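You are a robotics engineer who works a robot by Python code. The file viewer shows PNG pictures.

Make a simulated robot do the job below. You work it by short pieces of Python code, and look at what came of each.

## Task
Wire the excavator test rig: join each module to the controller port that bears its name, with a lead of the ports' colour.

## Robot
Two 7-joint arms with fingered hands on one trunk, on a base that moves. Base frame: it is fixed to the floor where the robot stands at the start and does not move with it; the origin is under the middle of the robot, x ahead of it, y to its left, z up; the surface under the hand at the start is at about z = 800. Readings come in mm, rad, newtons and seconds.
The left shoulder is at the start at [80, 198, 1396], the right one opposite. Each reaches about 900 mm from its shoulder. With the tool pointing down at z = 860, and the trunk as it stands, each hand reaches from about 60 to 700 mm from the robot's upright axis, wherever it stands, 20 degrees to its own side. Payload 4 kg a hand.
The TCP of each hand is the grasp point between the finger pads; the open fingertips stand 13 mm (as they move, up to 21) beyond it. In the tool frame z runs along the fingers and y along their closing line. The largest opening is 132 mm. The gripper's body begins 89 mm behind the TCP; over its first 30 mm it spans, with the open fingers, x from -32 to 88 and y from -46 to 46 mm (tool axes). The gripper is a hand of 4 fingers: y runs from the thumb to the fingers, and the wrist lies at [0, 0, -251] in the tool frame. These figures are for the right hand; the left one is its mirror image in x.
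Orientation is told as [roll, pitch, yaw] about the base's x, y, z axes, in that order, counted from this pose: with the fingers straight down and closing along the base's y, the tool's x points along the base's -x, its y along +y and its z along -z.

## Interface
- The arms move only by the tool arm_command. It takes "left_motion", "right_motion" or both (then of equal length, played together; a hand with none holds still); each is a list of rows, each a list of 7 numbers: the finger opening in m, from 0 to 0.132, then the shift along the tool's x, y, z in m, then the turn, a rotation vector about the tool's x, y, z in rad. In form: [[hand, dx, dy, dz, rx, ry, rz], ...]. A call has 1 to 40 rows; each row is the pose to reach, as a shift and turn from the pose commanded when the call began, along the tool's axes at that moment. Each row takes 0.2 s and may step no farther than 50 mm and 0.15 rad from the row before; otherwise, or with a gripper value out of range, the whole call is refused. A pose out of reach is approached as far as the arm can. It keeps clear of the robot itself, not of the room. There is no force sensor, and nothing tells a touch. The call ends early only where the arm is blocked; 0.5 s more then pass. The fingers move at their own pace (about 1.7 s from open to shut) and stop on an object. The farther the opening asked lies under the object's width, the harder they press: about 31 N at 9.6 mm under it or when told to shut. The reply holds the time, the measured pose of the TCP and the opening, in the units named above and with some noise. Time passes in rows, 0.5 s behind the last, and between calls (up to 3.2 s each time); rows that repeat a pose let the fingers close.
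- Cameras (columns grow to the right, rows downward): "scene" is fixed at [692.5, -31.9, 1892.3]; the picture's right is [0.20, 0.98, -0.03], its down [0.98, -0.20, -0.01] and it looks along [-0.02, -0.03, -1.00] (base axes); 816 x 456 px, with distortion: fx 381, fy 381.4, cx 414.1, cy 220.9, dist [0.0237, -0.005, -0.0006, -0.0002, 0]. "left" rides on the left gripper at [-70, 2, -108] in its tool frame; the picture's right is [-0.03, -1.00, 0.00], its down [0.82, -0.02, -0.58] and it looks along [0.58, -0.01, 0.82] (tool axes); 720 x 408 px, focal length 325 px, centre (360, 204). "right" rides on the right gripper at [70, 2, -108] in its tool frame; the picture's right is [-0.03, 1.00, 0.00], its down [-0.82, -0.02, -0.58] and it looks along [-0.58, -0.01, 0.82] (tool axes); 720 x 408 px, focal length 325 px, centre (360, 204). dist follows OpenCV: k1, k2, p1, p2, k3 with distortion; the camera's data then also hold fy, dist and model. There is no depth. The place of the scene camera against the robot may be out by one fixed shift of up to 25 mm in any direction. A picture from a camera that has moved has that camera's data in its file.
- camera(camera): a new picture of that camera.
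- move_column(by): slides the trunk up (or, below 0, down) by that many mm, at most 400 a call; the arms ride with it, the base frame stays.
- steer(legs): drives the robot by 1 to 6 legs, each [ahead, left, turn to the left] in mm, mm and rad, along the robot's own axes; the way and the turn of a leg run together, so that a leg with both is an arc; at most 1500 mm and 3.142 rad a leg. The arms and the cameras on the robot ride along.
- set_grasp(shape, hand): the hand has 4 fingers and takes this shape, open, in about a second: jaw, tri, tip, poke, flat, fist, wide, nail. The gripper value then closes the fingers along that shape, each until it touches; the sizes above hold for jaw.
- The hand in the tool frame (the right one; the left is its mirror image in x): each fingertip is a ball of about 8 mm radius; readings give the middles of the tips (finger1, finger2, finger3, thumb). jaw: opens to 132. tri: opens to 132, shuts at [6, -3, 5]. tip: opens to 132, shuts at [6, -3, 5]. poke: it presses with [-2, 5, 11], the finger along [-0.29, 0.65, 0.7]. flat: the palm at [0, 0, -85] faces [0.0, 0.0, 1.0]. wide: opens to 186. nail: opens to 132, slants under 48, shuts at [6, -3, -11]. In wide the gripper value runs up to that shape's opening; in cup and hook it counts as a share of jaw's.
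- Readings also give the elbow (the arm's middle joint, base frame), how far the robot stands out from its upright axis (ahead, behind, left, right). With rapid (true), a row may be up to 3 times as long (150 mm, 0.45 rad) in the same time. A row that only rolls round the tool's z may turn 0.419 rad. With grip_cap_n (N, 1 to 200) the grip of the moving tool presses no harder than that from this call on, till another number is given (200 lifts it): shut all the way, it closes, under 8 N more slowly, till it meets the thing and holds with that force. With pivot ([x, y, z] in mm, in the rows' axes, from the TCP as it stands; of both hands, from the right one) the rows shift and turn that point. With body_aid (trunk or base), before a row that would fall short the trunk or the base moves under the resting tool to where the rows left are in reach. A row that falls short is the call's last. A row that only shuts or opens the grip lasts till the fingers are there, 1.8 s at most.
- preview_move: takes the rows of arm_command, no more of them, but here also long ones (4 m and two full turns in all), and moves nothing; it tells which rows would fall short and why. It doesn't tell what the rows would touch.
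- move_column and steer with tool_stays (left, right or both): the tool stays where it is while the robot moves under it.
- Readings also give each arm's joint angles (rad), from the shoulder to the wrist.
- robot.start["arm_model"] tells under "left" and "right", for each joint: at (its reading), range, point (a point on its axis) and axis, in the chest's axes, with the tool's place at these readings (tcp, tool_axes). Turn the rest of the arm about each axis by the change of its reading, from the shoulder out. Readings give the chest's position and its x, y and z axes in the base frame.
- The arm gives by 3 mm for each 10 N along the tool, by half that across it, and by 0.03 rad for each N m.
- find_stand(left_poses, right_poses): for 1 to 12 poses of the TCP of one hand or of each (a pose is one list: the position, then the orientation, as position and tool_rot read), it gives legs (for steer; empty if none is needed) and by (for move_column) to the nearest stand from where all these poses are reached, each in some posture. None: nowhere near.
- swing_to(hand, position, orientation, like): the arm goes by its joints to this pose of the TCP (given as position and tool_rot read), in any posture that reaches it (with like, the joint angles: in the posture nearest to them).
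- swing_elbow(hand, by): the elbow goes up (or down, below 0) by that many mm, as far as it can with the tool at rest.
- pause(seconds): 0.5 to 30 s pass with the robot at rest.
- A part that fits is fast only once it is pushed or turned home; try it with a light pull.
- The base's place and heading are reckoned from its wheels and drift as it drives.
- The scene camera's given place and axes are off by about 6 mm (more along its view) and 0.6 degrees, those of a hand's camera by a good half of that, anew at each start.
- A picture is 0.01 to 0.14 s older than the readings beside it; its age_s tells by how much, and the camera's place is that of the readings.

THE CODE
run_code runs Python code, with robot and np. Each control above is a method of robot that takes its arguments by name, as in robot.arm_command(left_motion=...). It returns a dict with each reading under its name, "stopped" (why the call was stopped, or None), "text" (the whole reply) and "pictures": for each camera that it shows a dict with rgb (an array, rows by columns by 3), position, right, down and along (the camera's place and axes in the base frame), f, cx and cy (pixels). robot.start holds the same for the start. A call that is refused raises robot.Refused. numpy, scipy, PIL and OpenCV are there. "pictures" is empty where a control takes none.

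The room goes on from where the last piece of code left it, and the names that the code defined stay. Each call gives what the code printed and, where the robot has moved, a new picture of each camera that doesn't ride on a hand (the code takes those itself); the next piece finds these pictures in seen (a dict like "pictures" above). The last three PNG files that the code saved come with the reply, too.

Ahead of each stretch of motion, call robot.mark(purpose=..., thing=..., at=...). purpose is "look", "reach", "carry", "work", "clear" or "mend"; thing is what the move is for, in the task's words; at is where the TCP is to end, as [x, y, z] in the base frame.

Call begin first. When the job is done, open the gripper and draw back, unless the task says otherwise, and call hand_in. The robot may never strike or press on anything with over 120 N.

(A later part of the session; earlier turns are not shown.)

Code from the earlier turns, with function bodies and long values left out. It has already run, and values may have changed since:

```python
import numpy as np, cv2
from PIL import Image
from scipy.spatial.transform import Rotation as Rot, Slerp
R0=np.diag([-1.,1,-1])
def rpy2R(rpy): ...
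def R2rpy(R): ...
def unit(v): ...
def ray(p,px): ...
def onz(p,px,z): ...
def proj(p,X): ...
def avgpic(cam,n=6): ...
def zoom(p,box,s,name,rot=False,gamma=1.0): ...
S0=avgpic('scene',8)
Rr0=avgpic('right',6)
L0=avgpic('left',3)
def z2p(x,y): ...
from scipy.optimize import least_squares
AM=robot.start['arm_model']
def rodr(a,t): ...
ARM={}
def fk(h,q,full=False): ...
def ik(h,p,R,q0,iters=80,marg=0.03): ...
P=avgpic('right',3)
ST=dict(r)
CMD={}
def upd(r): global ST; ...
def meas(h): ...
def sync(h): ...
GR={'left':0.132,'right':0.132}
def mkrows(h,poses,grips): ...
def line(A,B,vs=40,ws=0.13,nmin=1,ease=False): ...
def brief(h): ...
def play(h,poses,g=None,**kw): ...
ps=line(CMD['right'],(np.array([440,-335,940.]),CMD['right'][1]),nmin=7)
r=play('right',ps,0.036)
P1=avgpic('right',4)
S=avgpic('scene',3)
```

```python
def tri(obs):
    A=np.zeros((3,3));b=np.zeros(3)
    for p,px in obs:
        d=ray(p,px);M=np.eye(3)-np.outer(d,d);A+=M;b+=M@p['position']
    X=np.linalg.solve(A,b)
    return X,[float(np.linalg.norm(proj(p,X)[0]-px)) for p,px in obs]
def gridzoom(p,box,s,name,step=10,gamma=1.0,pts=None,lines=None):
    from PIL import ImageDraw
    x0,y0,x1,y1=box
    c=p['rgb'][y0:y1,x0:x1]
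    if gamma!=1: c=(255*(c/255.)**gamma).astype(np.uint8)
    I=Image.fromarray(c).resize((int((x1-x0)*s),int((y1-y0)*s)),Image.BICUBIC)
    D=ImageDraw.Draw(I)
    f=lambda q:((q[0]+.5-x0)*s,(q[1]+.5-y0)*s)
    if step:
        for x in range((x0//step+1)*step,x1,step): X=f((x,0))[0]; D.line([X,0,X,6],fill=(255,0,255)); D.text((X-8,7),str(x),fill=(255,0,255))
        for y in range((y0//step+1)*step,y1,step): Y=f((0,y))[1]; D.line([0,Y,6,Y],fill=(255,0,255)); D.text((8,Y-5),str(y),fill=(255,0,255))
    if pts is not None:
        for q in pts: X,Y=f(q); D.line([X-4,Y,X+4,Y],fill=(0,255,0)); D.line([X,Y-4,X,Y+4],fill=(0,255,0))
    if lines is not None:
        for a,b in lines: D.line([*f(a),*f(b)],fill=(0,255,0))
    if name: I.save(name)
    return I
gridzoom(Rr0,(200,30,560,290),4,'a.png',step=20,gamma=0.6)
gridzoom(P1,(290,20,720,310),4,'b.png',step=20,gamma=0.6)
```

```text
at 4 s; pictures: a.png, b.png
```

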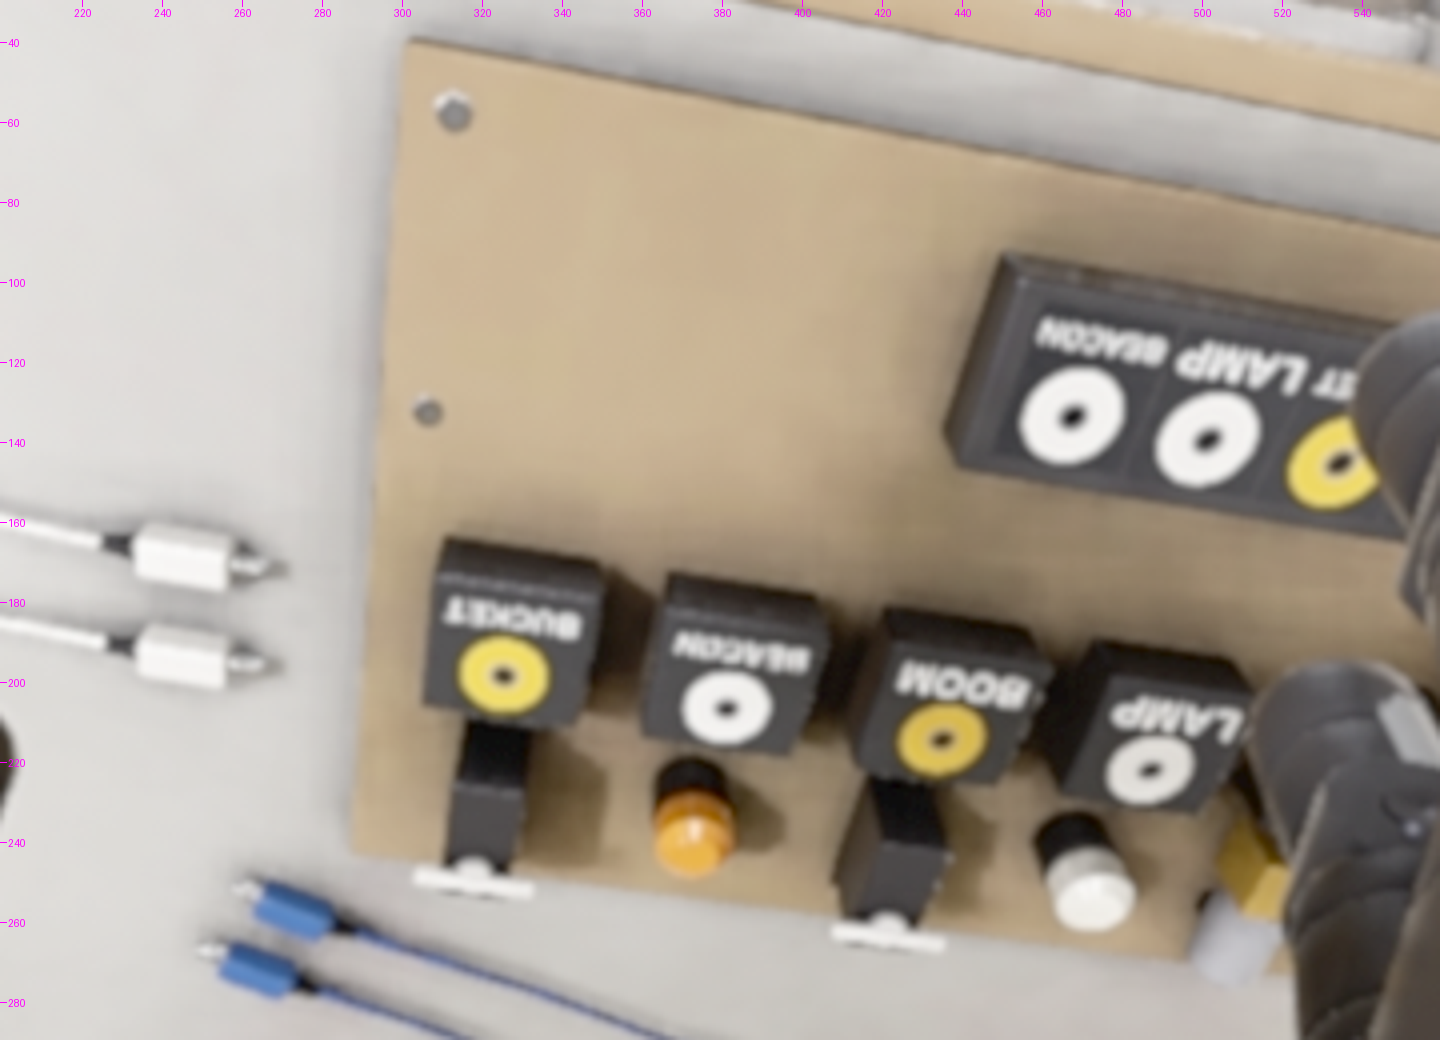

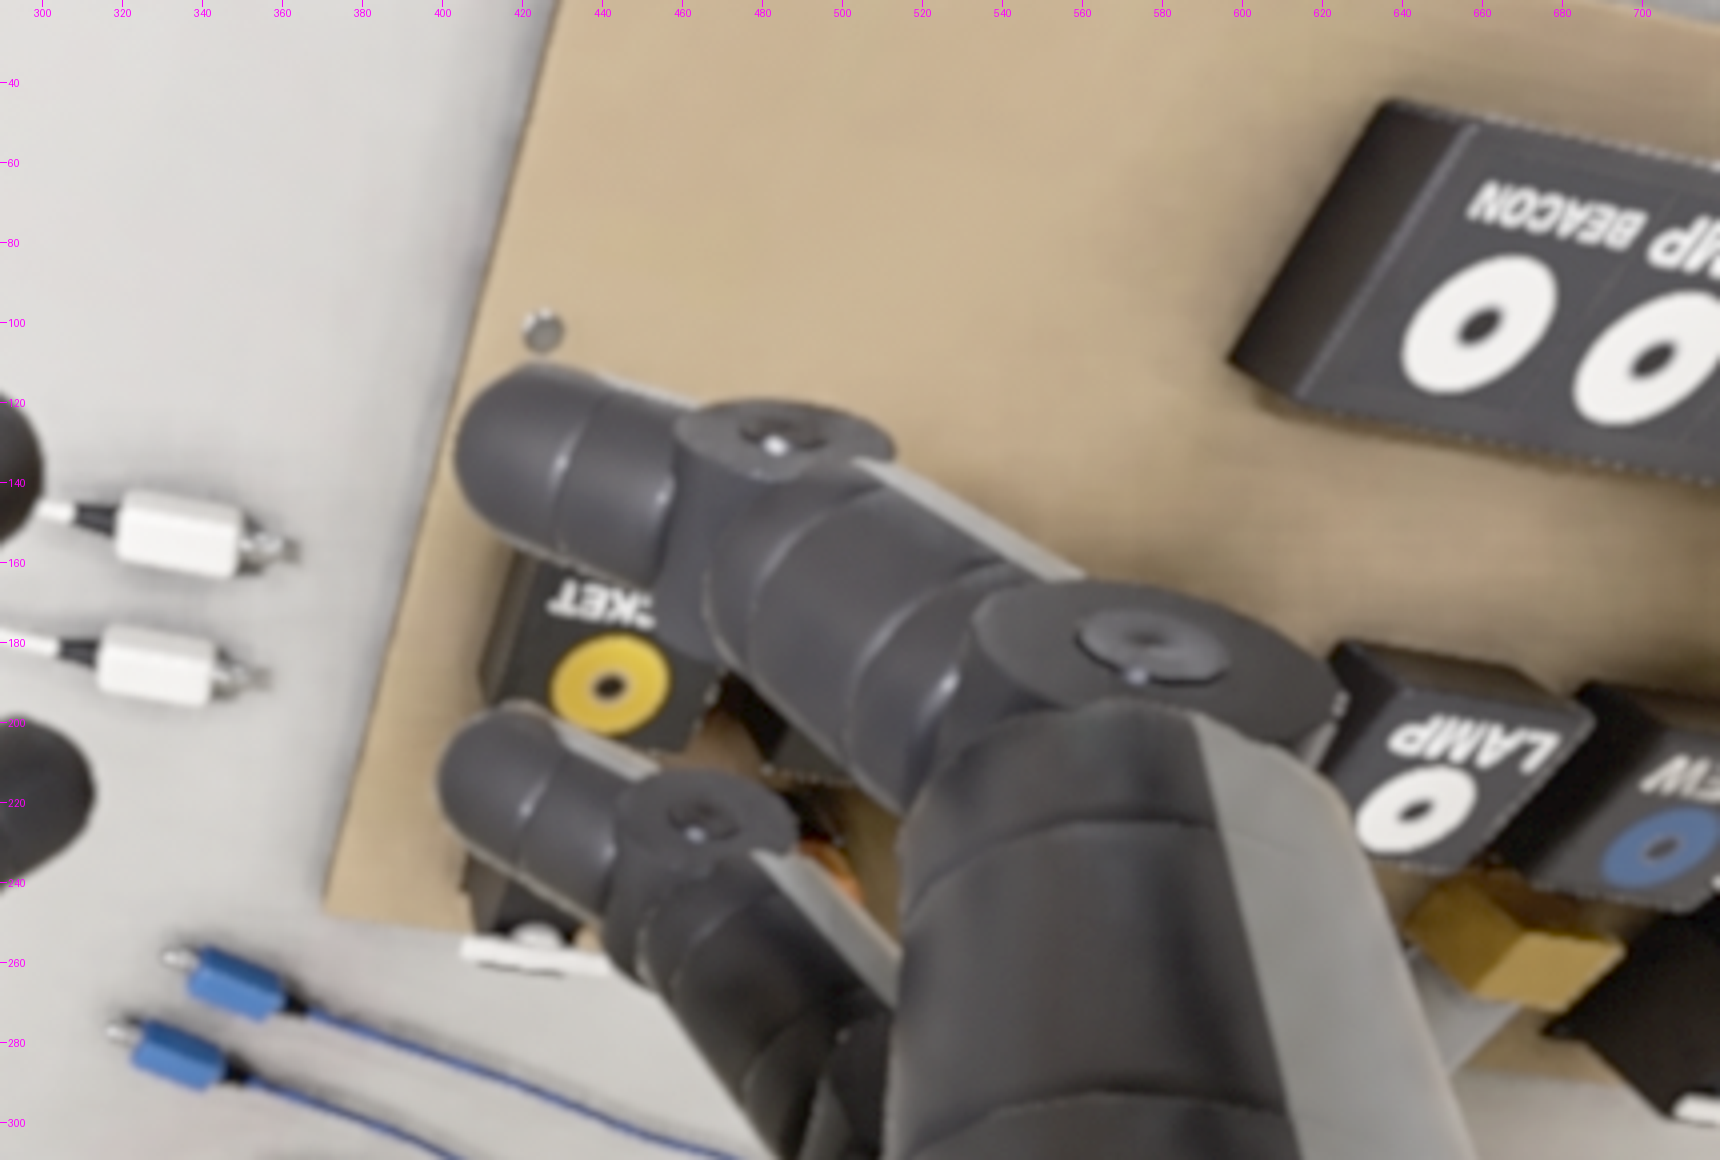

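```python
def za(x,y): return np.array([200+x/4-.5,30+y/4-.5])
def zb(x,y): return np.array([290+x/4-.5,20+y/4-.5])
pairs=dict(cBEACON=((1073,416),(1480,327)),cLAMP=((1207,440),(1653,360)),mBUCKET=((504,676),(610,686)),mLAMP=((1150,769),(1417,810)),
 screw=((429,413),(542,335)),boardcorner=((352,851),(324,910)),ctrl_top_far=((973,462),(1298,398)),ctrl_bot_far=((945,430),(1229,360)),ctrl_top_near=((1025,278),(1468,125)),ctrl_bot_near=((1003,254),(1388,99)),
 w_boot1=((102,542),(74,513)),w_boot2=((107,643),(58,647)),w_tip1=((266,567),(283,548)),b_tip1=((237,887),(165,956)),b_tip2=((200,948),(110,1029)),horn=((415,876),(461,950)))
TP={}
for n,(a,b) in pairs.items():
    X,e=tri([(Rr0,za(*a)),(P1,zb(*b))]); TP[n]=X; print(n,X,np.round(e,2))
print(np.linalg.norm(TP['cBEACON']-TP['cLAMP']),np.linalg.norm(TP['mBUCKET']-TP['mLAMP'])/3)
for n,q in dict(cBEACON=(714,162),cLAMP=(772,162),mBUCKET=(507,326),mLAMP=(816,326)).items(): print(n,onz(S0,z2p(*q),TP[n][2])-TP[n])
# finger geometry in tool frame
pt,Rt=meas('right')
def toolpt(p,px,x):
    c=Rt.T@(p['position']-pt); d=Rt.T@ray(p,px); return c+d*(x-c[0])/d[0]
print('cam',Rt.T@(P1['position']-pt))
print('tipc',toolpt(P1,zb(543,455),18),toolpt(P1,zb(505,770),-18))
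for xx in (26,27,28,29,30): print(xx,toolpt(P1,zb(783,432),xx),toolpt(P1,zb(703,818),xx-36),toolpt(P1,zb(1152,643),xx))
gridzoom(L0,(290,20,490,200),6,'a.png',step=20); gridzoom(S0,(330,0,510,140),7,'b.png',step=20)
```

```text
cBEACON [ 442.051 -142.153  837.431] [0.84 1.16]
cLAMP [ 448.107 -111.656  838.278] [0.75 1.04]
mBUCKET [ 510.216 -274.686  834.445] [0.68 0.89]
mLAMP [ 542.2   -105.806  838.367] [0.99 1.3 ]
screw [ 448.613 -289.577  810.251] [0.48 0.62]
boardcorner [ 590.724 -330.806  809.891] [0.74 0.91]
ctrl_top_far [ 456.104 -161.024  830.206] [0.94 1.26]
ctrl_bot_far [ 454.422 -164.905  815.499] [0.85 1.13]
ctrl_top_near [ 412.215 -156.1    833.78 ] [0.72 1.02]
ctrl_bot_near [ 411.608 -157.171  817.406] [0.22 0.3 ]
w_boot1 [ 484.756 -381.302  804.51 ] [0.47 0.59]
w_boot2 [ 516.778 -388.686  804.028] [0.59 0.73]
w_tip1 [ 492.169 -338.573  807.269] [0.72 0.91]
b_tip1 [ 611.425 -372.375  803.385] [1.02 1.23]
b_tip2 [ 635.401 -388.888  806.53 ] [0.98 1.18]
horn [ 565.543 -302.568  849.512] [1.3  1.66]
31.103326156814976 57.30905252896062
cBEACON [21.792  5.652  0.   ]
cLAMP [22.556  6.867  0.   ]
mBUCKET [18.989  5.94   0.   ]
mLAMP [22.604  6.751  0.   ]
cam [  70.4     -0.162 -108.3  ]
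tipc [18.    24.345 13.641] [-18.     22.643   9.565]
26 [26.    41.877 -1.268] [-10.     38.618  -9.51 ] [ 26.     54.17  -36.965]
27 [27.    40.93  -3.679] [ -9.     38.136 -10.739] [ 27.     52.946 -38.571]
28 [28.    39.983 -6.089] [ -8.     37.653 -11.967] [ 28.     51.723 -40.178]
29 [29.    39.037 -8.5  ] [ -7.     37.171 -13.196] [ 29.     50.499 -41.785]
30 [ 30.     38.09  -10.911] [ -6.     36.689 -14.425] [ 30.     49.275 -43.391]
at 4 s; pictures: a.png, b.png
```

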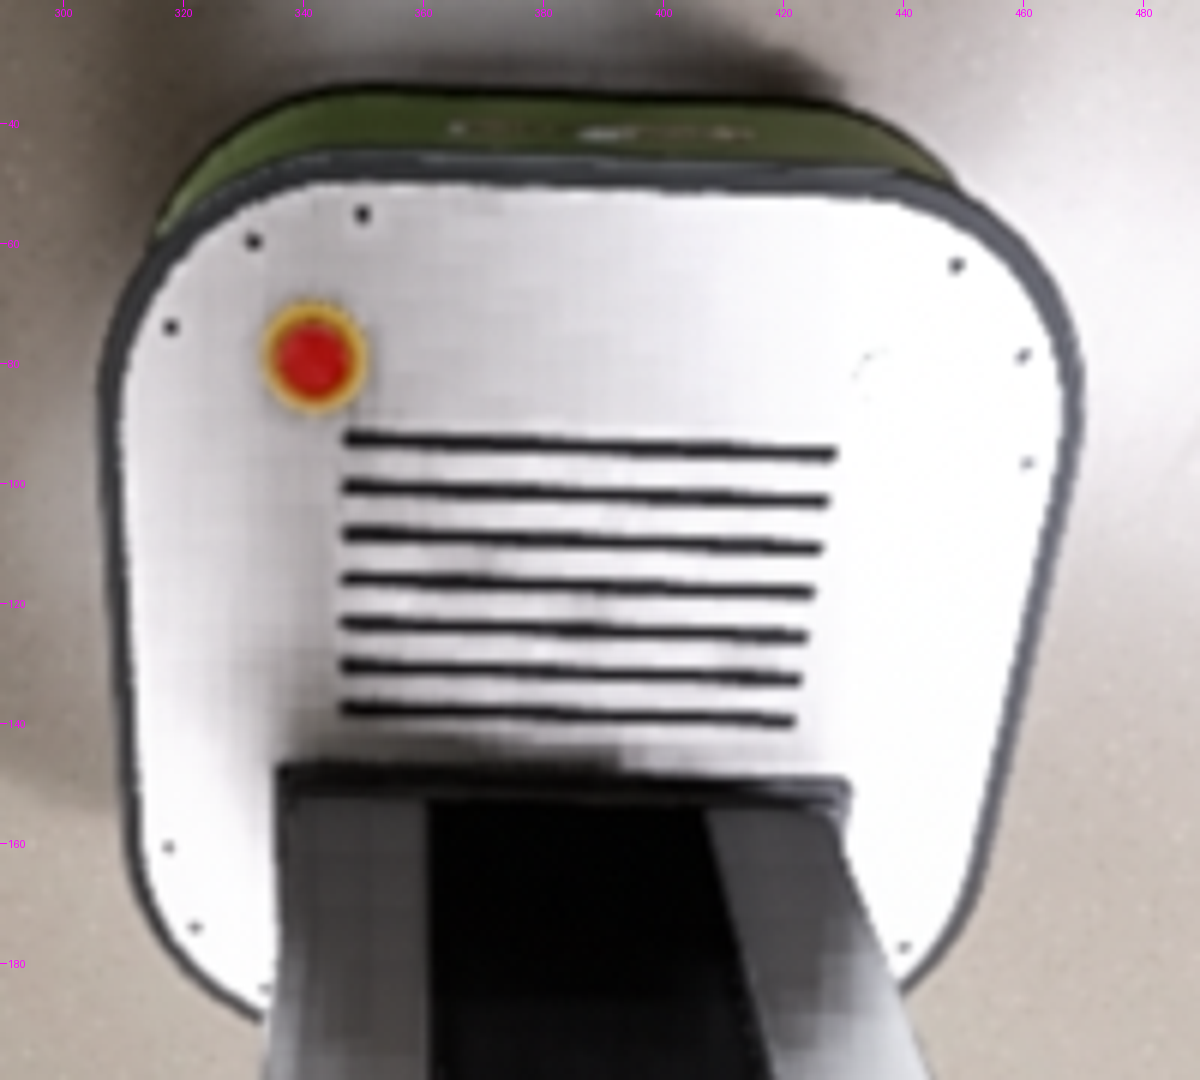

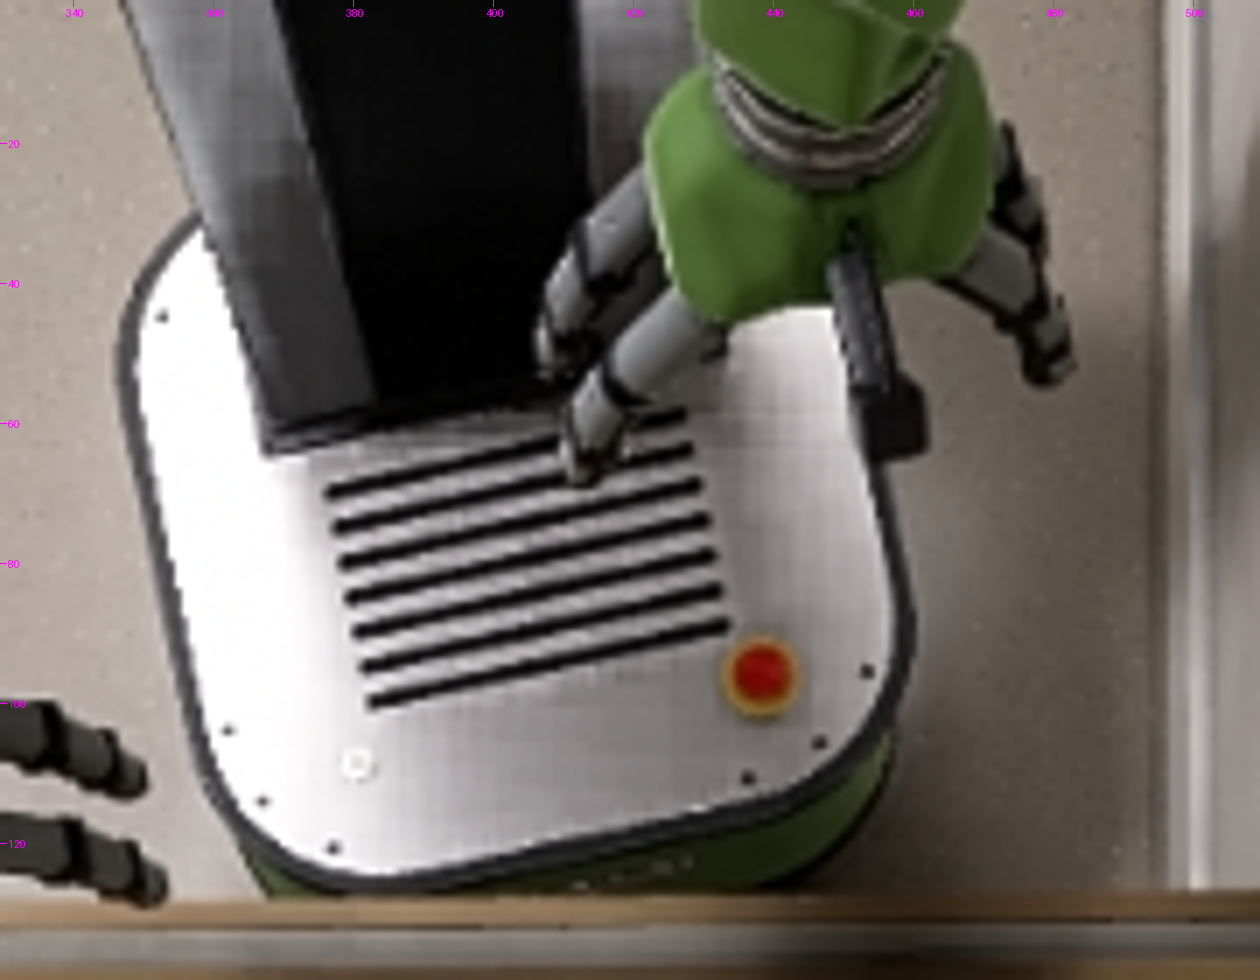

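```python
def shiftS(p,d=(-22,-6,0)):
    q=dict(p); q['position']=p['position']+np.array(d); return q
S0c=shiftS(S0)
la=lambda x,y:np.array([290+x/6-.5,20+y/6-.5]); sb=lambda x,y:np.array([330+x/7-.5,y/7-.5])
for a,b in [((362,214),(748,778)),((253,241),(820,742)),((170,327),(867,671)),((957,265),(333,848)),((1023,356),(263,801)),((1028,463),(228,730)),((904,947),(162,316))]:
    print(tri([(L0,la(*a)),(S0c,sb(*b))]))
for z in (250,300,350):
    print(z,[onz(L0,la(*q),z)[:2].round() for q in [(600,158),(100,420),(1083,420),(190,205),(1020,235),(128,850),(985,880)]])
print('bottom',[onz(L0,la(*q),40)[:2].round() for q in [(600,88),(230,125),(910,135)]])
# table edge from the right camera, cabinet foot from the left one
print([onz(Rr0,q,800).round() for q in [(240,1),(400,31),(560,63),(700,92)]])
print('foot',[onz(L0,np.array([480+x/5,y/5]),0).round() for x,y in [(335,0),(1200,268)]])
print('edge',[onz(L0,np.array([480+x/5,y/5]),800).round() for x,y in [(760,0),(1200,135)]])
print('edgeS',[onz(S0c,q,800).round() for q in [(20,129.5),(250,128.5),(540,126.5)]])
print('wall',[onz(S0c,q,800).round() for q in [(544,130),(545,240),(546,350)]],[onz(S0c,q,0).round() for q in [(496,5),(497,120)]])
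```

```text
(array([212.444, 103.306, 298.326]), [1.0074805159922466, 0.5421423823471206])
(array([205.575, 146.938, 317.654]), [0.7465016456873458, 0.3998003155327014])
(array([177.3  , 179.285, 339.705]), [0.7207245688133712, 0.397533082771891])
(array([ 190.642, -152.166,  259.769]), [0.8397260778963727, 0.4625941326801806])
(array([ 152.895, -188.967,  257.494]), [0.8543870321434255, 0.4919011139213005])
(array([ 104.574, -201.897,  253.748]), [0.8708575795584816, 0.530068072805881])
(array([-164.658, -193.248,  233.578]), [0.3386687542346094, 0.26014981834195927])
250 [array([229.,   6.]), array([115., 225.]), array([ 126., -224.]), array([206., 180.]), array([ 203., -179.]), array([-106.,  226.]), array([-112., -224.])]
300 [array([237.,  10.]), array([129., 218.]), array([ 140., -207.]), array([216., 175.]), array([ 213., -164.]), array([-79., 218.]), array([ -85., -207.])]
350 [array([245.,  14.]), array([143., 210.]), array([ 153., -190.]), array([225., 170.]), array([ 222., -150.]), array([-52., 211.]), array([ -58., -190.])]
bottom [array([228., -10.]), array([206., 180.]), array([ 210., -173.])]
[array([ 339., -332.,  800.]), array([ 364., -202.,  800.]), array([393., -59., 800.]), array([422.,  80., 800.])]
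foot [array([ 327., -483.,    0.]), array([  192., -1106.,     0.])]
edge [array([ 363., -170.,  800.]), array([ 343., -267.,  800.])]
edgeS [array([  162., -1138.,   800.]), array([ 295., -481.,  800.]), array([462., 335., 800.])]
wall [array([474., 344., 800.]), array([779., 284., 800.]), array([1082.,  223.,  800.])] [array([-321.,  518.,    0.]), array([233., 410.,   0.])]
at 4 s; pictures: none, as the robot has not moved
```

```python
th=np.arctan2(167.,816.)
EU=np.array([np.sin(th),np.cos(th),0]); EV=np.array([np.cos(th),-np.sin(th),0]); EZ=np.array([0,0,1.])
def T(u,v,z): return EU*u+EV*v+EZ*z
def uv(X): X=np.array(X); return np.array([X@EU,X@EV,X[2]])
def Rz(a): return rodr(EZ,a)
def Rpick(a,tilt=0):
    a=unit([a[0],a[1],0]); z=-EZ*np.cos(tilt)+a*np.sin(tilt); x=-(a*np.cos(tilt)+EZ*np.sin(tilt)); return np.stack([x,np.cross(z,x),z],1)
def Rins(yaw,pitch=0):
    f=EV*np.cos(yaw)+EU*np.sin(yaw); z=f*np.cos(pitch)-EZ*np.sin(pitch); x=EZ*np.cos(pitch)+f*np.sin(pitch); return np.stack([x,np.cross(z,x),z],1)
cz=lambda x,y:(275+(x+.5)/6-.5,215+(y+.5)/6-.5)
plugs0={'b1a':((235,77),(198,67)),'b1b':((210,141),(172,127)),'y1a':((325,261),(288,256)),'y1b':((314,328),(276,323)),
'b2a':((107,322),(72,300)),'b2b':((92,392),(60,369)),'b3a':((220,550),(186,568)),'b3b':((270,609),(237,630)),
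'w2a':((731,562),(768,579)),'w2b':((748,628),(786,640)),'y2a':((941,297),(908,272)),'y2b':((902,353),(866,328)),
'ra':((962,591),(952,630)),'rb':((1026,617),(1018,656)),'b4a':((1452,566),(1490,579)),'b4b':((1447,638),(1484,647)),
'y3a':((1342,146),(1316,117)),'y3b':((1293,194),(1265,164))}
PL={}
for n,(c,t) in plugs0.items():
    C=onz(S0c,cz(*c),808); Tt=onz(S0c,cz(*t),808); PL[n]=(C,unit(Tt-C))
    print(n,uv(C).round(),np.degrees(np.arctan2(PL[n][1]@EU,PL[n][1]@EV)).round())
MOD={};CTL={}
for i,n in enumerate('BUCKET BEACON BOOM LAMP SLEW STICK LEFT PUMP BATTERY RIGHT'.split()): MOD[n]=onz(S0c,z2p(507+(1445-507)*i/9,326-4*i/9),837)
for i,n in enumerate('BEACON LAMP BUCKET STICK BOOM PUMP SLEW RIGHT LEFT BATTERY'.split()): CTL[n]=onz(S0c,z2p(714+(1232-714)*i/9,162-2*i/9),837)
print({k:uv(v).round()[:2].tolist() for k,v in MOD.items()});print({k:uv(v).round()[:2].tolist() for k,v in CTL.items()})
def tochest(stand,p,R):
    u0,v0,psi,zc=stand; H=Rz(-th+psi); return H.T@(p-T(u0,v0,zc)),H.T@R
rng=np.random.default_rng(0)
def solve_all(h,p,R,n=12,seeds=()):
    out=[]; A=ARM[h]
    for k in range(n+len(seeds)):
        q0=seeds[k] if k<len(seeds) else rng.uniform(A['rng'][:,0]*.8,A['rng'][:,1]*.8)
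        q,ep,er=ik(h,p,R,q0,iters=50)
        if ep<1 and er<.01: out.append(q)
    return out
for zc in (1396,1300,1250,1200,1150,1100):
    best=0
    for d in range(560,680,5):
        if solve_all('right',np.array([79+d,-197,813-zc]),R0,3,[ARM['right']['at']]): best=d
    print(zc,best)
```

```text
b1a [-224.  671.  808.] -105.0
b1b [-235.  702.  808.] -110.0
y1a [-180.  759.  808.] -98.0
y1b [-185.  791.  808.] -97.0
b2a [-285.  788.  808.] -122.0
b2b [-292.  821.  808.] -125.0
b3a [-230.  896.  808.] -62.0
b3b [-206.  924.  808.] -58.0
w2a [ 14. 901. 808.] 66.0
w2b [ 22. 932. 808.] 73.0
y2a [113. 775. 808.] -127.0
y2b [ 95. 802. 808.] -125.0
ra [123. 913. 808.] -14.0
rb [153. 925. 808.] -12.0
b4a [352. 900. 808.] 71.0
b4b [350. 933. 808.] 77.0
y3a [302. 704. 808.] -138.0
y3b [279. 726. 808.] -137.0
{'BUCKET': [-167.0, 552.0], 'BEACON': [-108.0, 552.0], 'BOOM': [-50.0, 552.0], 'LAMP': [8.0, 552.0], 'SLEW': [66.0, 552.0], 'STICK': [123.0, 552.0], 'LEFT': [181.0, 552.0], 'PUMP': [238.0, 552.0], 'BATTERY': [295.0, 552.0], 'RIGHT': [352.0, 552.0]}
{'BEACON': [-51.0, 461.0], 'LAMP': [-19.0, 461.0], 'BUCKET': [13.0, 461.0], 'STICK': [45.0, 461.0], 'BOOM': [77.0, 462.0], 'PUMP': [109.0, 462.0], 'SLEW': [141.0, 462.0], 'RIGHT': [173.0, 462.0], 'LEFT': [204.0, 462.0], 'BATTERY': [236.0, 462.0]}
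1396 0
1300 600
1250 620
1200 630
1150 640
1100 645
at 4 s; pictures: none, as the robot has not moved
```

```python
print('column',[onz(L0,la(*q),255)[:2].round() for q in [(278,765),(850,778)]])
def tcp_for(Pinch,R): return Pinch-R@np.array([-18,0,5.])
def v0_for(psi,gap=20): return 398-gap-(130*abs(np.cos(psi))+125*abs(np.sin(psi))+100)
def feas(stand,p,R,h='right',n=8):
    pc,Rc=tochest(stand,p,R); good=[]
    for q in solve_all(h,pc,Rc,n,[ARM[h]['at']]):
        _,_,P,_=fk(h,q,True)
        pts=np.vstack([P[2],P[3],P[4],(P[4]+P[5])/2,P[5]])
        dx=np.maximum(pts[:,0]+50,0); dy=np.maximum(abs(pts[:,1])-115,0)
        if (np.hypot(dx,dy)>60).all(): good.append(q)
    return good
for psid in (0,30,45,60):
    psi=np.radians(psid); v0=v0_for(psi); us=79*np.sin(psi)-198*np.cos(psi)
    print('psi',psid,'v0',round(v0),'shoulder du',round(us),'v',round(v0+79*np.cos(psi)+198*np.sin(psi)))
    for zc in (1250,):
      for v,yaw in ((552,0),(552,30),(462,30)):
        R=Rins(np.radians(yaw),0.05)
        s=''.join('X' if feas((-us,v0,psi,zc),tcp_for(T(du,v,855),R),R,n=5) else '.' for du in range(-400,651,50))
        print('  ',zc,v,yaw,s[:8],s[8],s[9:])
```

```text
column [array([-53., 147.]), array([ -53., -143.])]
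psi 0 v0 148 shoulder du -198 v 227
   1250 552 0 XXXXXX.. X XXXXXXXXXX...
   1250 552 30 .XXXXXXX . ..XXXXXXXXXXX
   1250 462 30 XXXXXXXX X X.XXXXXXXXXXX
psi 30 v0 103 shoulder du -132 v 270
   1250 552 0 ......XX . XXXXXXXXXX...
   1250 552 30 X.....XX X X..XXXXXXXXXX
   1250 462 30 X....... X XX.XXXXXXXXXX
psi 45 v0 98 shoulder du -84 v 294
   1250 552 0 ......XX . XXXXXXXXXX...
   1250 552 30 X....... X XX.XXXXXXXXXX
   1250 462 30 ........ X X..XXXXXXXXXX
psi 60 v0 105 shoulder du -31 v 316
   1250 552 0 ......XX . XXXXXXXXXX...
   1250 552 30 ........ X XX.XXXXXXXXXX
   1250 462 30 X....... . ...XXXXXXXXXX
at 4 s; pictures: none, as the robot has not moved
```

```python
from scipy.ndimage import map_coordinates, gaussian_filter
def camR(p): return np.stack([unit(p['right']),unit(p['down']),unit(p['along'])],1)
def orth(R): U,_,Vt=np.linalg.svd(R); return U@Vt
# nominal camera in tool frame from many still readings
acc=[]
for i in range(10):
    r_=robot.camera(camera='right'); p=r_['pictures']['right']
    if i==0: print([k for k in r_.keys()])
    acc.append((p['position'],camR(p)))
print(np.std([a[0] for a in acc],0),np.std([a[1][:,0] for a in acc],0))
def fitball(p,c0,r0,a0,a1):
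    g=gaussian_filter(p['rgb'].astype(float)**0.6,(0.6,0.6,0)); pts=[]
    for a in np.radians(np.linspace(a0,a1,30)):
        rs=np.arange(r0-6,r0+6,0.1); xs=c0[0]+rs*np.cos(a); ys=c0[1]+rs*np.sin(a)
        v=np.stack([map_coordinates(g[...,k],[ys,xs],order=3,mode='nearest') for k in range(3)],1)
        d=np.linalg.norm(np.gradient(v,axis=0),axis=1); i=np.argmax(d); pts.append((xs[i],ys[i]))
    pts=np.array(pts); D=np.array([unit([(x-p['cx'])/p['f'],(y-p['cy'])/p['f'],1]) for x,y in pts])
    def res(x): return (np.arccos(np.clip(D@unit([x[0],x[1],1]),-1,1))-x[2])*325
    s=least_squares(res,[(c0[0]-360)/325,(c0[1]-204)/325,r0/325],loss='soft_l1',f_scale=0.3)
    return s.x,pts,np.median(abs(s.fun))
balls=[(P1,(279,136),22,-150,40,(18,-26.5,5)),(P1,(295,217),19,-140,40,(-18,-26.3,5)),(P1,(425,133),22,130,290,(18,25.2,5)),(P1,(417,213),19,120,290,(-18,25,5)),
(Rr0,(149,139),23,-150,30,(18,-74,5)),(Rr0,(184,221),20,-150,30,(-18,-74,5)),(Rr0,(563,130),23,140,310,(18,74,5)),(Rr0,(533,215),20,150,310,(-18,74,5))]
BO=[];allp={id(P1):[],id(Rr0):[]}
for p,c,r0,a0,a1,X in balls:
    x,pts,e=fitball(p,c,r0,a0,a1); BO.append((x,X)); allp[id(p)]+=list(pts)
    print((x[:2]*325.2+[360,204]).round(1),'rad mm',(np.linalg.norm(np.array(X)-[70,0,-108])*np.sin(x[2])).round(2),round(e,2))
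gridzoom(P1,(240,90,480,260),5,'a.png',step=0,pts=allp[id(P1)],gamma=.7)
gridzoom(Rr0,(110,90,610,260),3,'b.png',step=0,pts=allp[id(Rr0)],gamma=.7)
```

```text
['stopped', 'text', 'taken', 'pictures']
[0. 0. 0.] [0. 0. 0.]
[279.  136.2] rad mm 7.8 0.13
[294.5 217.7] rad mm 8.0 0.2
[424.7 132.9] rad mm 8.01 0.13
[419.7 215.2] rad mm 8.88 0.42
[148.8 139.3] rad mm 7.62 0.1
[182.6 220.6] rad mm 8.0 0.17
[561.9 130.7] rad mm 8.09 0.72
[532.2 215.8] rad mm 8.74 0.81
at 4 s; pictures: a.png, b.png
```

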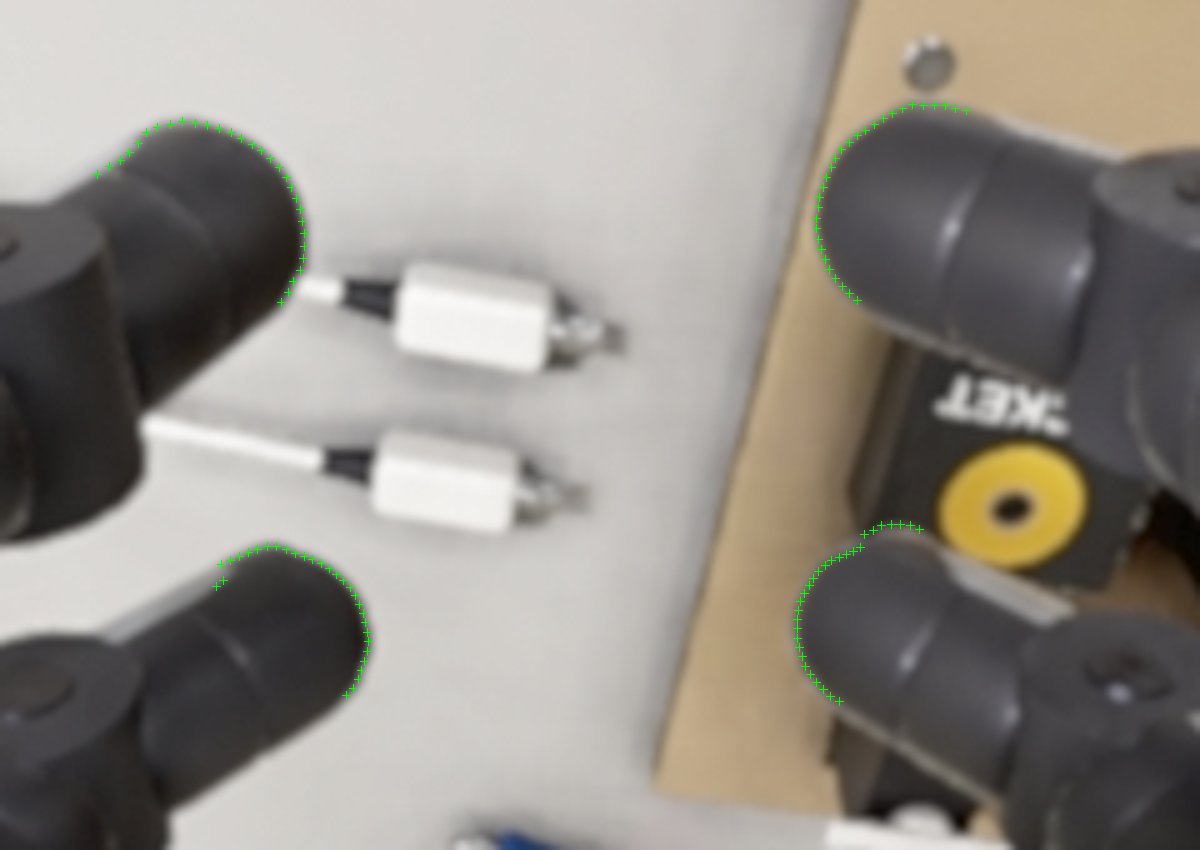

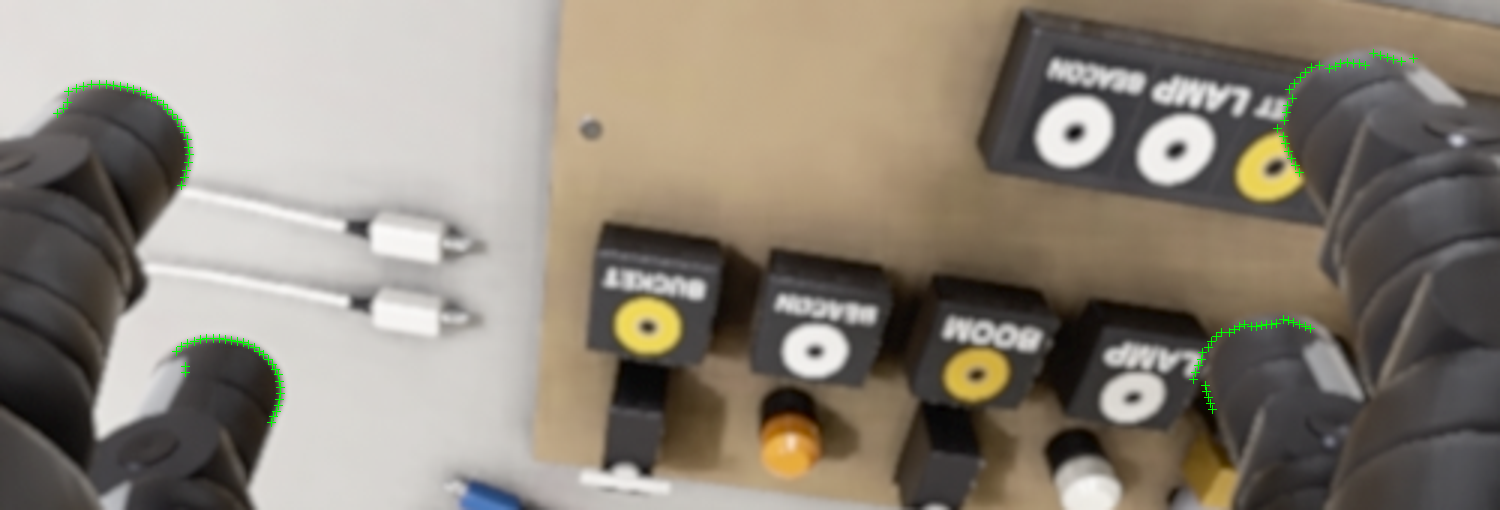

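```python
# nominal (reported) camera in the tool frame
pt0,Rt0=np.array(robot.start['right_position']),rpy2R(robot.start['right_tool_rot'])
c0=Rt0.T@(Rr0['position']-pt0); C0=Rt0.T@orth(camR(Rr0)); c1=Rt.T@(P1['position']-pt); C1=Rt.T@orth(camR(P1))
print(c0,c1); print(C0);print(C1)
NOMc=(c0+c1)/2; NOMR=orth(C0+C1)
CAL=np.zeros(6)
def corr(p,cal=None):
    cal=CAL if cal is None else cal
    raw=p.get('raw',p)
    R=orth(camR(raw)); q=dict(p); q['raw']=raw
    q['position']=raw['position']+R@cal[:3]; R2=R@Rot.from_rotvec(cal[3:]).as_matrix()
    q['right'],q['down'],q['along']=R2.T; return q
def toolof(p):
    raw=p.get('raw',p); R=orth(camR(raw))@NOMR.T; return raw['position']-R@NOMc,R
def pinproj(p,X):
    X=np.atleast_2d(X)-p['position']; z=X@p['along']
    return np.stack([p['cx']+p['f']*(X@p['right'])/z,p['cy']+p['f']*(X@p['down'])/z],1)
toolcam=dict(position=NOMc,right=NOMR[:,0],down=NOMR[:,1],along=NOMR[:,2],f=325.2,cx=360.,cy=204.)
ballobs=[((279,136.2),(18,-26.5,5),1),((294.5,217.7),(-18,-26.3,5),1),((424.7,132.9),(18,25.2,5),1),((417.7,214.6),(-18,25,5),.7),((148.2,139.6),(18,-74,5),1),((182.6,220.6),(-18,-74,5),1),((561.9,130.7),(18,74,5),.6),((531,215.5),(-18,74,5),.5)]
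stat=['cBEACON','cLAMP','mBUCKET','mLAMP','screw','w_boot1','w_boot2','b_tip1','b_tip2','boardcorner']
def calres(x):
    cal=x[:6]; r=list(cal[:3]/3.5)+list(cal[3:]/0.006)
    tc=corr(toolcam,cal)
    for px,X,w in ballobs: r+=list(w*(pinproj(tc,np.array(X,float))[0]-px)/0.7)
    A=corr(Rr0,cal);B=corr(P1,cal)
    for i,n in enumerate(stat):
        X=x[6+3*i:9+3*i]; r+=list((pinproj(A,X)[0]-za(*pairs[n][0]))/0.5)+list((pinproj(B,X)[0]-zb(*pairs[n][1]))/0.5)
    return np.array(r)
s=least_squares(calres,np.r_[np.zeros(6),np.concatenate([TP[n] for n in stat])],x_scale=np.r_[[1]*3,[.003]*3,[1]*3*len(stat)])
CAL=s.x[:6].copy(); print('CAL',CAL[:3],np.degrees(CAL[3:])); print(s.fun.round(1))
for n,(a,b) in pairs.items():
    X,e=tri([(corr(Rr0),za(*a)),(corr(P1),zb(*b))]); TP[n]=X; print(n,uv(X),np.round(e,2))
print('true cam in tool',corr(toolcam)['position'])
tc=corr(toolcam)
def toolx(px,x): d=ray(tc,px); return tc['position']+d*(x-tc['position'][0])/d[0]
for xx in (26,27,28): print(xx,toolx(zb(783,432),xx),toolx(zb(703,818),xx-36),toolx(zb(1152,643),xx))
```

```text
[  70.101    0.736 -106.399] [  70.4     -0.162 -108.3  ]
[[-0.026 -0.817 -0.577]
 [ 1.    -0.02  -0.016]
 [ 0.002 -0.577  0.817]]
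[[-0.026 -0.816 -0.577]
 [ 1.    -0.02  -0.016]
 [ 0.001 -0.578  0.816]]
CAL [3.567 0.767 5.845] [-0.645  0.008 -0.181]
[ 1.   0.2  1.7 -1.9  0.  -0.5  0.6  1.6 -0.3 -1.6 -0.2  2.1 -1.6  0.  -0.4  0.5 -0.4 -3.1  1.3  0.8  2.  -2.   0.1  0.5 -0.1 -0.4  0.   0.3 -0.  -0.2  0.
  0.3 -0.  -0.2  0.   1.1 -0.  -0.9 -0.1 -0.3  0.1  0.2 -0.  -0.2  0.   0.1  0.   0.2 -0.  -0.1 -0.1  1.3  0.1 -1.1 -0.2  1.2  0.1 -1.  -0.   0.6  0.  -0.5]
cBEACON [-46.232 467.22  833.916] [0.19 0.27]
cLAMP [-15.113 466.955 834.734] [0.11 0.15]
mBUCKET [-162.124  560.869  831.995] [0.11 0.14]
mLAMP [  9.789 557.909 835.835] [0.45 0.58]
screw [-189.267  503.691  807.638] [0.11 0.14]
boardcorner [-200.673  651.746  808.04 ] [0.26 0.32]
ctrl_top_far [-61.863 484.881 826.914] [0.32 0.42]
ctrl_bot_far [-66.017 484.183 812.229] [0.25 0.34]
ctrl_top_near [-65.979 440.886 829.994] [0.05 0.07]
ctrl_bot_near [-67.168 440.69  813.661] [0.43 0.59]
w_boot1 [-271.477  557.472  802.814] [0.08 0.1 ]
w_boot2 [-272.291  590.522  802.268] [0.06 0.08]
w_tip1 [-228.3    556.249  805.168] [0.17 0.22]
b_tip1 [-237.243  680.838  801.58 ] [0.56 0.68]
b_tip2 [-248.602  707.992  804.775] [0.53 0.64]
horn [-178.112  620.888  847.349] [0.76 0.97]
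true cam in tool [  66.16     3.744 -103.014]
26 [26.    40.769 -8.781] [-10.     40.021 -11.281] [ 26.     52.152 -39.713]
27 [ 27.     39.847 -11.127] [ -9.     39.544 -12.485] [ 27.     50.947 -41.289]
28 [ 28.     38.925 -13.474] [ -8.     39.068 -13.69 ] [ 28.     49.741 -42.865]
at 4 s; pictures: none, as the robot has not moved
```

```python
S1=avgpic('scene',4)
# refit scene shift from known points
def sproj(d,X): return proj(shiftS(S0,d),X)[0]
obs=[(TP['cBEACON'],z2p(714,162)),(TP['cLAMP'],z2p(772,162)),(TP['mBUCKET'],z2p(507,326)),(TP['mLAMP'],z2p(816,326)),(TP['w_boot1'],z2p(331,322)),(TP['w_boot2'],z2p(331,378))]
s=least_squares(lambda d:np.concatenate([sproj([d[0],d[1],0],X)-px for X,px in obs]),[-20,-5]); SD=np.r_[s.x,0]; print(SD,s.fun.round(1))
S0c=shiftS(S0,SD);S1c=shiftS(S1,SD)
def toolpts(p,R,L): return [p+R@np.array(l,float) for l in L]
L=[(18,74,5),(-18,74,5),(-18,-74,5),(-32,0,-89),(-32,0,-119),(-32,0,-138),(-50,0,-138),(-65,0,-138),(-50,0,-110),(0,0,-251)]
L1=[(18,25,5),(-18,25,5),(-18,-26,5)]+L[3:]
a=gridzoom(S0c,(265,75,365,150),8,None,pts=proj(S0c,toolpts(pt0,Rt0,L)),gamma=.7)
b=gridzoom(S1c,(220,105,320,180),8,None,pts=proj(S1c,toolpts(pt,Rt,L1)),gamma=.7)
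I=Image.new('RGB',(1600,600)); I.paste(a,(0,0)); I.paste(b,(800,0)); I.save('a.png')
stand=(-330,150,np.pi/2,1260)
def show(name,p,R,seeds=()):
    pc,Rc=tochest(stand,p,R); sols=solve_all('right',pc,Rc,14,list(seeds)+[ARM['right']['at']])
    for sg in (1,-1):
        ss=[q for q in sols if q[5]*sg>0]
        if ss:
            ss=np.array(ss); print(name,sg,len(ss),ss.min(0).round(1),ss.max(0).round(1))
for n in ['b1a','y1a','b2a','b3a','w2a','y2a','y3a']:
    R=Rpick(PL[n][1]); show(n,tcp_for(PL[n][0],R),R)
R=Rpick(EU); show('w1',tcp_for(T(-250,557,808),R),R)
R=Rpick(EV); show('second',tcp_for(T(0,800,808),R),R)
for u in (-162,-50,66,238):
    R=Rins(0,.05); show('mod%d'%u,tcp_for(T(u,560,855),R),R)
for u in (-46,109,236):
    R=Rins(.52,.05); show('ctl%d'%u,tcp_for(T(u,467,855),R),R)
```

```text
[-12.917  -2.737   0.   ] [ 0.1 -0.7 -0.4 -0.9  0.3  0.3 -0.3 -1.1  0.3  1.1  0.1  1.3]
b1a -1 6 [ 1.4 -0.8  0.8  1.   0.8 -2.7  1.2] [ 1.4 -0.4  1.5  1.6  1.2 -2.2  1.6]
y1a 1 1 [1.4 0.1 0.5 1.4 2.  2.7 2.4] [1.4 0.1 0.5 1.4 2.  2.7 2.4]
y1a -1 5 [ 1.4 -0.3  0.3  0.5  0.7 -2.8  1. ] [ 1.4  0.2  1.5  1.6  1.2 -2.1  1.6]
b2a 1 1 [1.6 0.3 0.3 1.5 2.  2.7 2.5] [1.6 0.3 0.3 1.5 2.  2.7 2.5]
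b2a -1 7 [ 1.6 -0.2 -0.4  0.4  0.7 -2.7  1.2] [ 1.6  0.6  1.4  1.8  1.2 -2.   1.7]
b3a 1 3 [ 1.5  0.5 -0.1  0.8  2.3  2.2  1.9] [1.5 0.7 0.5 1.2 2.4 2.3 2. ]
b3a -1 4 [ 1.5  0.4 -0.3  0.1  0.6 -2.3  0.2] [ 1.5  0.8  1.   1.3  0.9 -1.8  0.4]
w2a 1 5 [ 1.1  0.9 -0.4  0.5  2.5  1.9  0.2] [1.1 1.1 0.2 0.8 2.5 1.9 0.2]
w2a -1 7 [ 1.1  0.9 -0.2  0.1  0.5 -2.  -1.8] [ 1.1  1.1  0.4  0.8  0.6 -1.7 -1.6]
y2a 1 2 [ 0.9  0.7  0.   0.2  2.4  1.8 -2.5] [ 0.9  0.8  0.6  0.9  2.6  2.1 -2.4]
y2a -1 4 [ 0.9  0.7 -0.4  0.1  0.5 -2.1  1.9] [ 0.9  1.   0.7  1.1  0.7 -1.8  2.1]
w1 1 2 [ 1.7 -1.   1.   1.8  2.2  2.4 -1. ] [ 1.7 -0.9  1.1  1.9  2.3  2.5 -1. ]
w1 -1 4 [ 1.7 -1.1  0.6  1.7  0.9 -2.8 -2.3] [ 1.7 -0.6  1.2  2.1  1.3 -2.4 -2. ]
second 1 4 [1.  0.4 0.1 1.2 2.2 2.4 1.1] [1.  0.5 0.3 1.3 2.2 2.5 1.1]
second -1 3 [ 1.   0.3  0.4  1.1  0.9 -2.4 -0.1] [ 1.   0.4  0.5  1.1  0.9 -2.4 -0.1]
mod-162 1 5 [-0.4 -1.1 -0.4  1.6  0.6  2.6 -0.9] [-0.4 -0.5  0.7  2.3  0.7  2.7 -0.7]
mod-162 -1 3 [-0.4 -1.1  0.2  1.7 -0.3 -2.6 -1.8] [-0.4 -0.8  0.7  2.  -0.3 -2.6 -1.7]
mod-50 1 6 [-0.2 -1.1 -0.4  0.9  0.8  2.2 -0.7] [-0.2 -0.2  1.4  2.1  0.9  2.2 -0.4]
mod-50 -1 4 [-0.2 -1.  -0.2  1.1 -0.7 -2.2 -2.3] [-0.2 -0.3  1.2  2.  -0.7 -2.2 -2. ]
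mod66 1 9 [-0.1 -0.6 -0.2  0.5  0.9  2.1 -0.7] [-0.1  0.1  1.3  1.8  1.   2.1 -0.3]
mod66 -1 3 [-0.1 -0.2 -0.2  1.4 -0.8 -2.1 -2.4] [-0.1  0.   0.3  1.7 -0.8 -2.1 -2.4]
mod238 1 4 [-0.1  0.4 -0.3  0.1  1.   2.  -0.5] [-0.1  0.7  0.6  1.   1.   2.  -0.2]
mod238 -1 5 [-0.1  0.4 -0.4  0.3 -0.8 -2.  -2.3] [-0.1  0.7  0.5  1.  -0.8 -2.  -2.1]
ctl-46 1 5 [-0.9 -1.1 -0.4  1.5  0.7  2.5 -0.8] [-0.9 -0.4  0.9  2.3  0.8  2.6 -0.6]
ctl-46 -1 2 [-0.9 -0.9  0.4  1.8 -0.4 -2.5 -1.9] [-0.9 -0.8  0.5  1.8 -0.4 -2.5 -1.9]
ctl109 1 7 [-0.4 -0.9 -0.4  0.8  1.   1.7 -0.5] [-0.4 -0.   1.3  2.   1.1  1.8 -0.2]
ctl109 -1 4 [-0.4 -0.8 -0.3  0.9 -1.  -1.8 -2.6] [-0.4 -0.1  1.3  2.  -1.  -1.7 -2.3]
ctl236 1 9 [-0.3 -0.3 -0.4  0.5  1.1  1.6 -0.5] [-0.3  0.3  1.1  1.6  1.1  1.6 -0.2]
ctl236 -1 3 [-0.3 -0.3  0.2  0.5 -1.1 -1.6 -2.6] [-0.3 -0.   1.1  1.3 -1.1 -1.6 -2.4]
at 4 s; pictures: a.png
```

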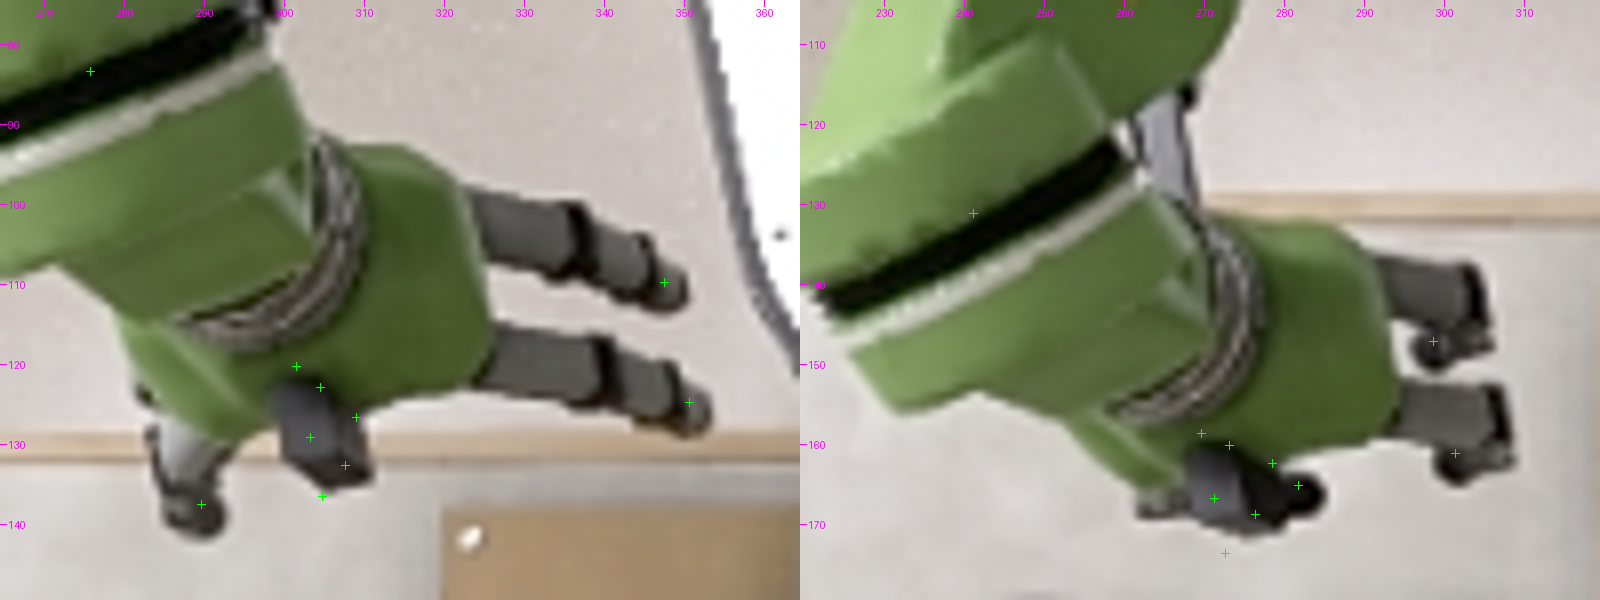

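```python
def leg_to(u0,v0,psi):
    x,y,hd=ST['robot x, y, heading']; tgt=T(u0,v0,0)[:2]; d=tgt-np.array([x,y]); dth=(-th+psi)-hd
    c,s_=np.cos(hd),np.sin(hd); db=np.array([c*d[0]+s_*d[1],-s_*d[0]+c*d[1]])
    if abs(dth)>1e-4:
        V=np.array([[np.sin(dth),-(1-np.cos(dth))],[1-np.cos(dth),np.sin(dth)]])/dth; db=np.linalg.solve(V,db)
    return [float(db[0]),float(db[1]),float(dth)]
def afterbase(r):
    upd(r); sync('left'); sync('right')
    x,y,hd=ST['robot x, y, heading']; print('base uv',uv([x,y,0])[:2],'psi',np.degrees(hd+th),'stopped',r['stopped'],'out',ST['stands out'])
    print('R',uv(ST['right_position']),'L',uv(ST['left_position'])); brief('right')
leg=leg_to(-380,148,np.pi/2); print(leg)
robot.mark(purpose='reach',thing='blue lead',at=list(map(float,PL['b1a'][0])))
afterbase(robot.steer(legs=[leg]))
P2=avgpic('right',3); zoom(P2,(0,0,720,408),2,'a.png',gamma=0.7)
```

```text
[-217.77957655842883, -386.7096174269968, 1.3679270506173435]
base uv [-371.774  137.534] psi 87.88423584976026 stopped stopped in leg 1: the robot was blocked (the scanner: something stands in the base's way); the commanded pose is now the measured one out [495.0, 275.0, 339.0, 401.0]
R [ 53.605 487.859 940.5  ] L [ -64.16    63.555 1050.1  ]
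right t 11.3 pos [488.7, -45.3, 940.5] rot [0.002, -0.002, 1.328] w 35.4 stopped stopped in leg 1: the robot was blocked (the scanner: something stands in the base's way); the commanded pose is now the measured one
  q [0.367, -0.279, 0.934, 1.25, 2.197, 2.449, 0.26] chest [58.4, -391.0, 1397.6] tips [[17.9, 25.0, 5.4], [-18.3, 24.8, 5.3], [-18.8, -26.1, 4.5], [18.0, -27.2, 4.8]]
at 11 s; pictures: scene, a.png
```

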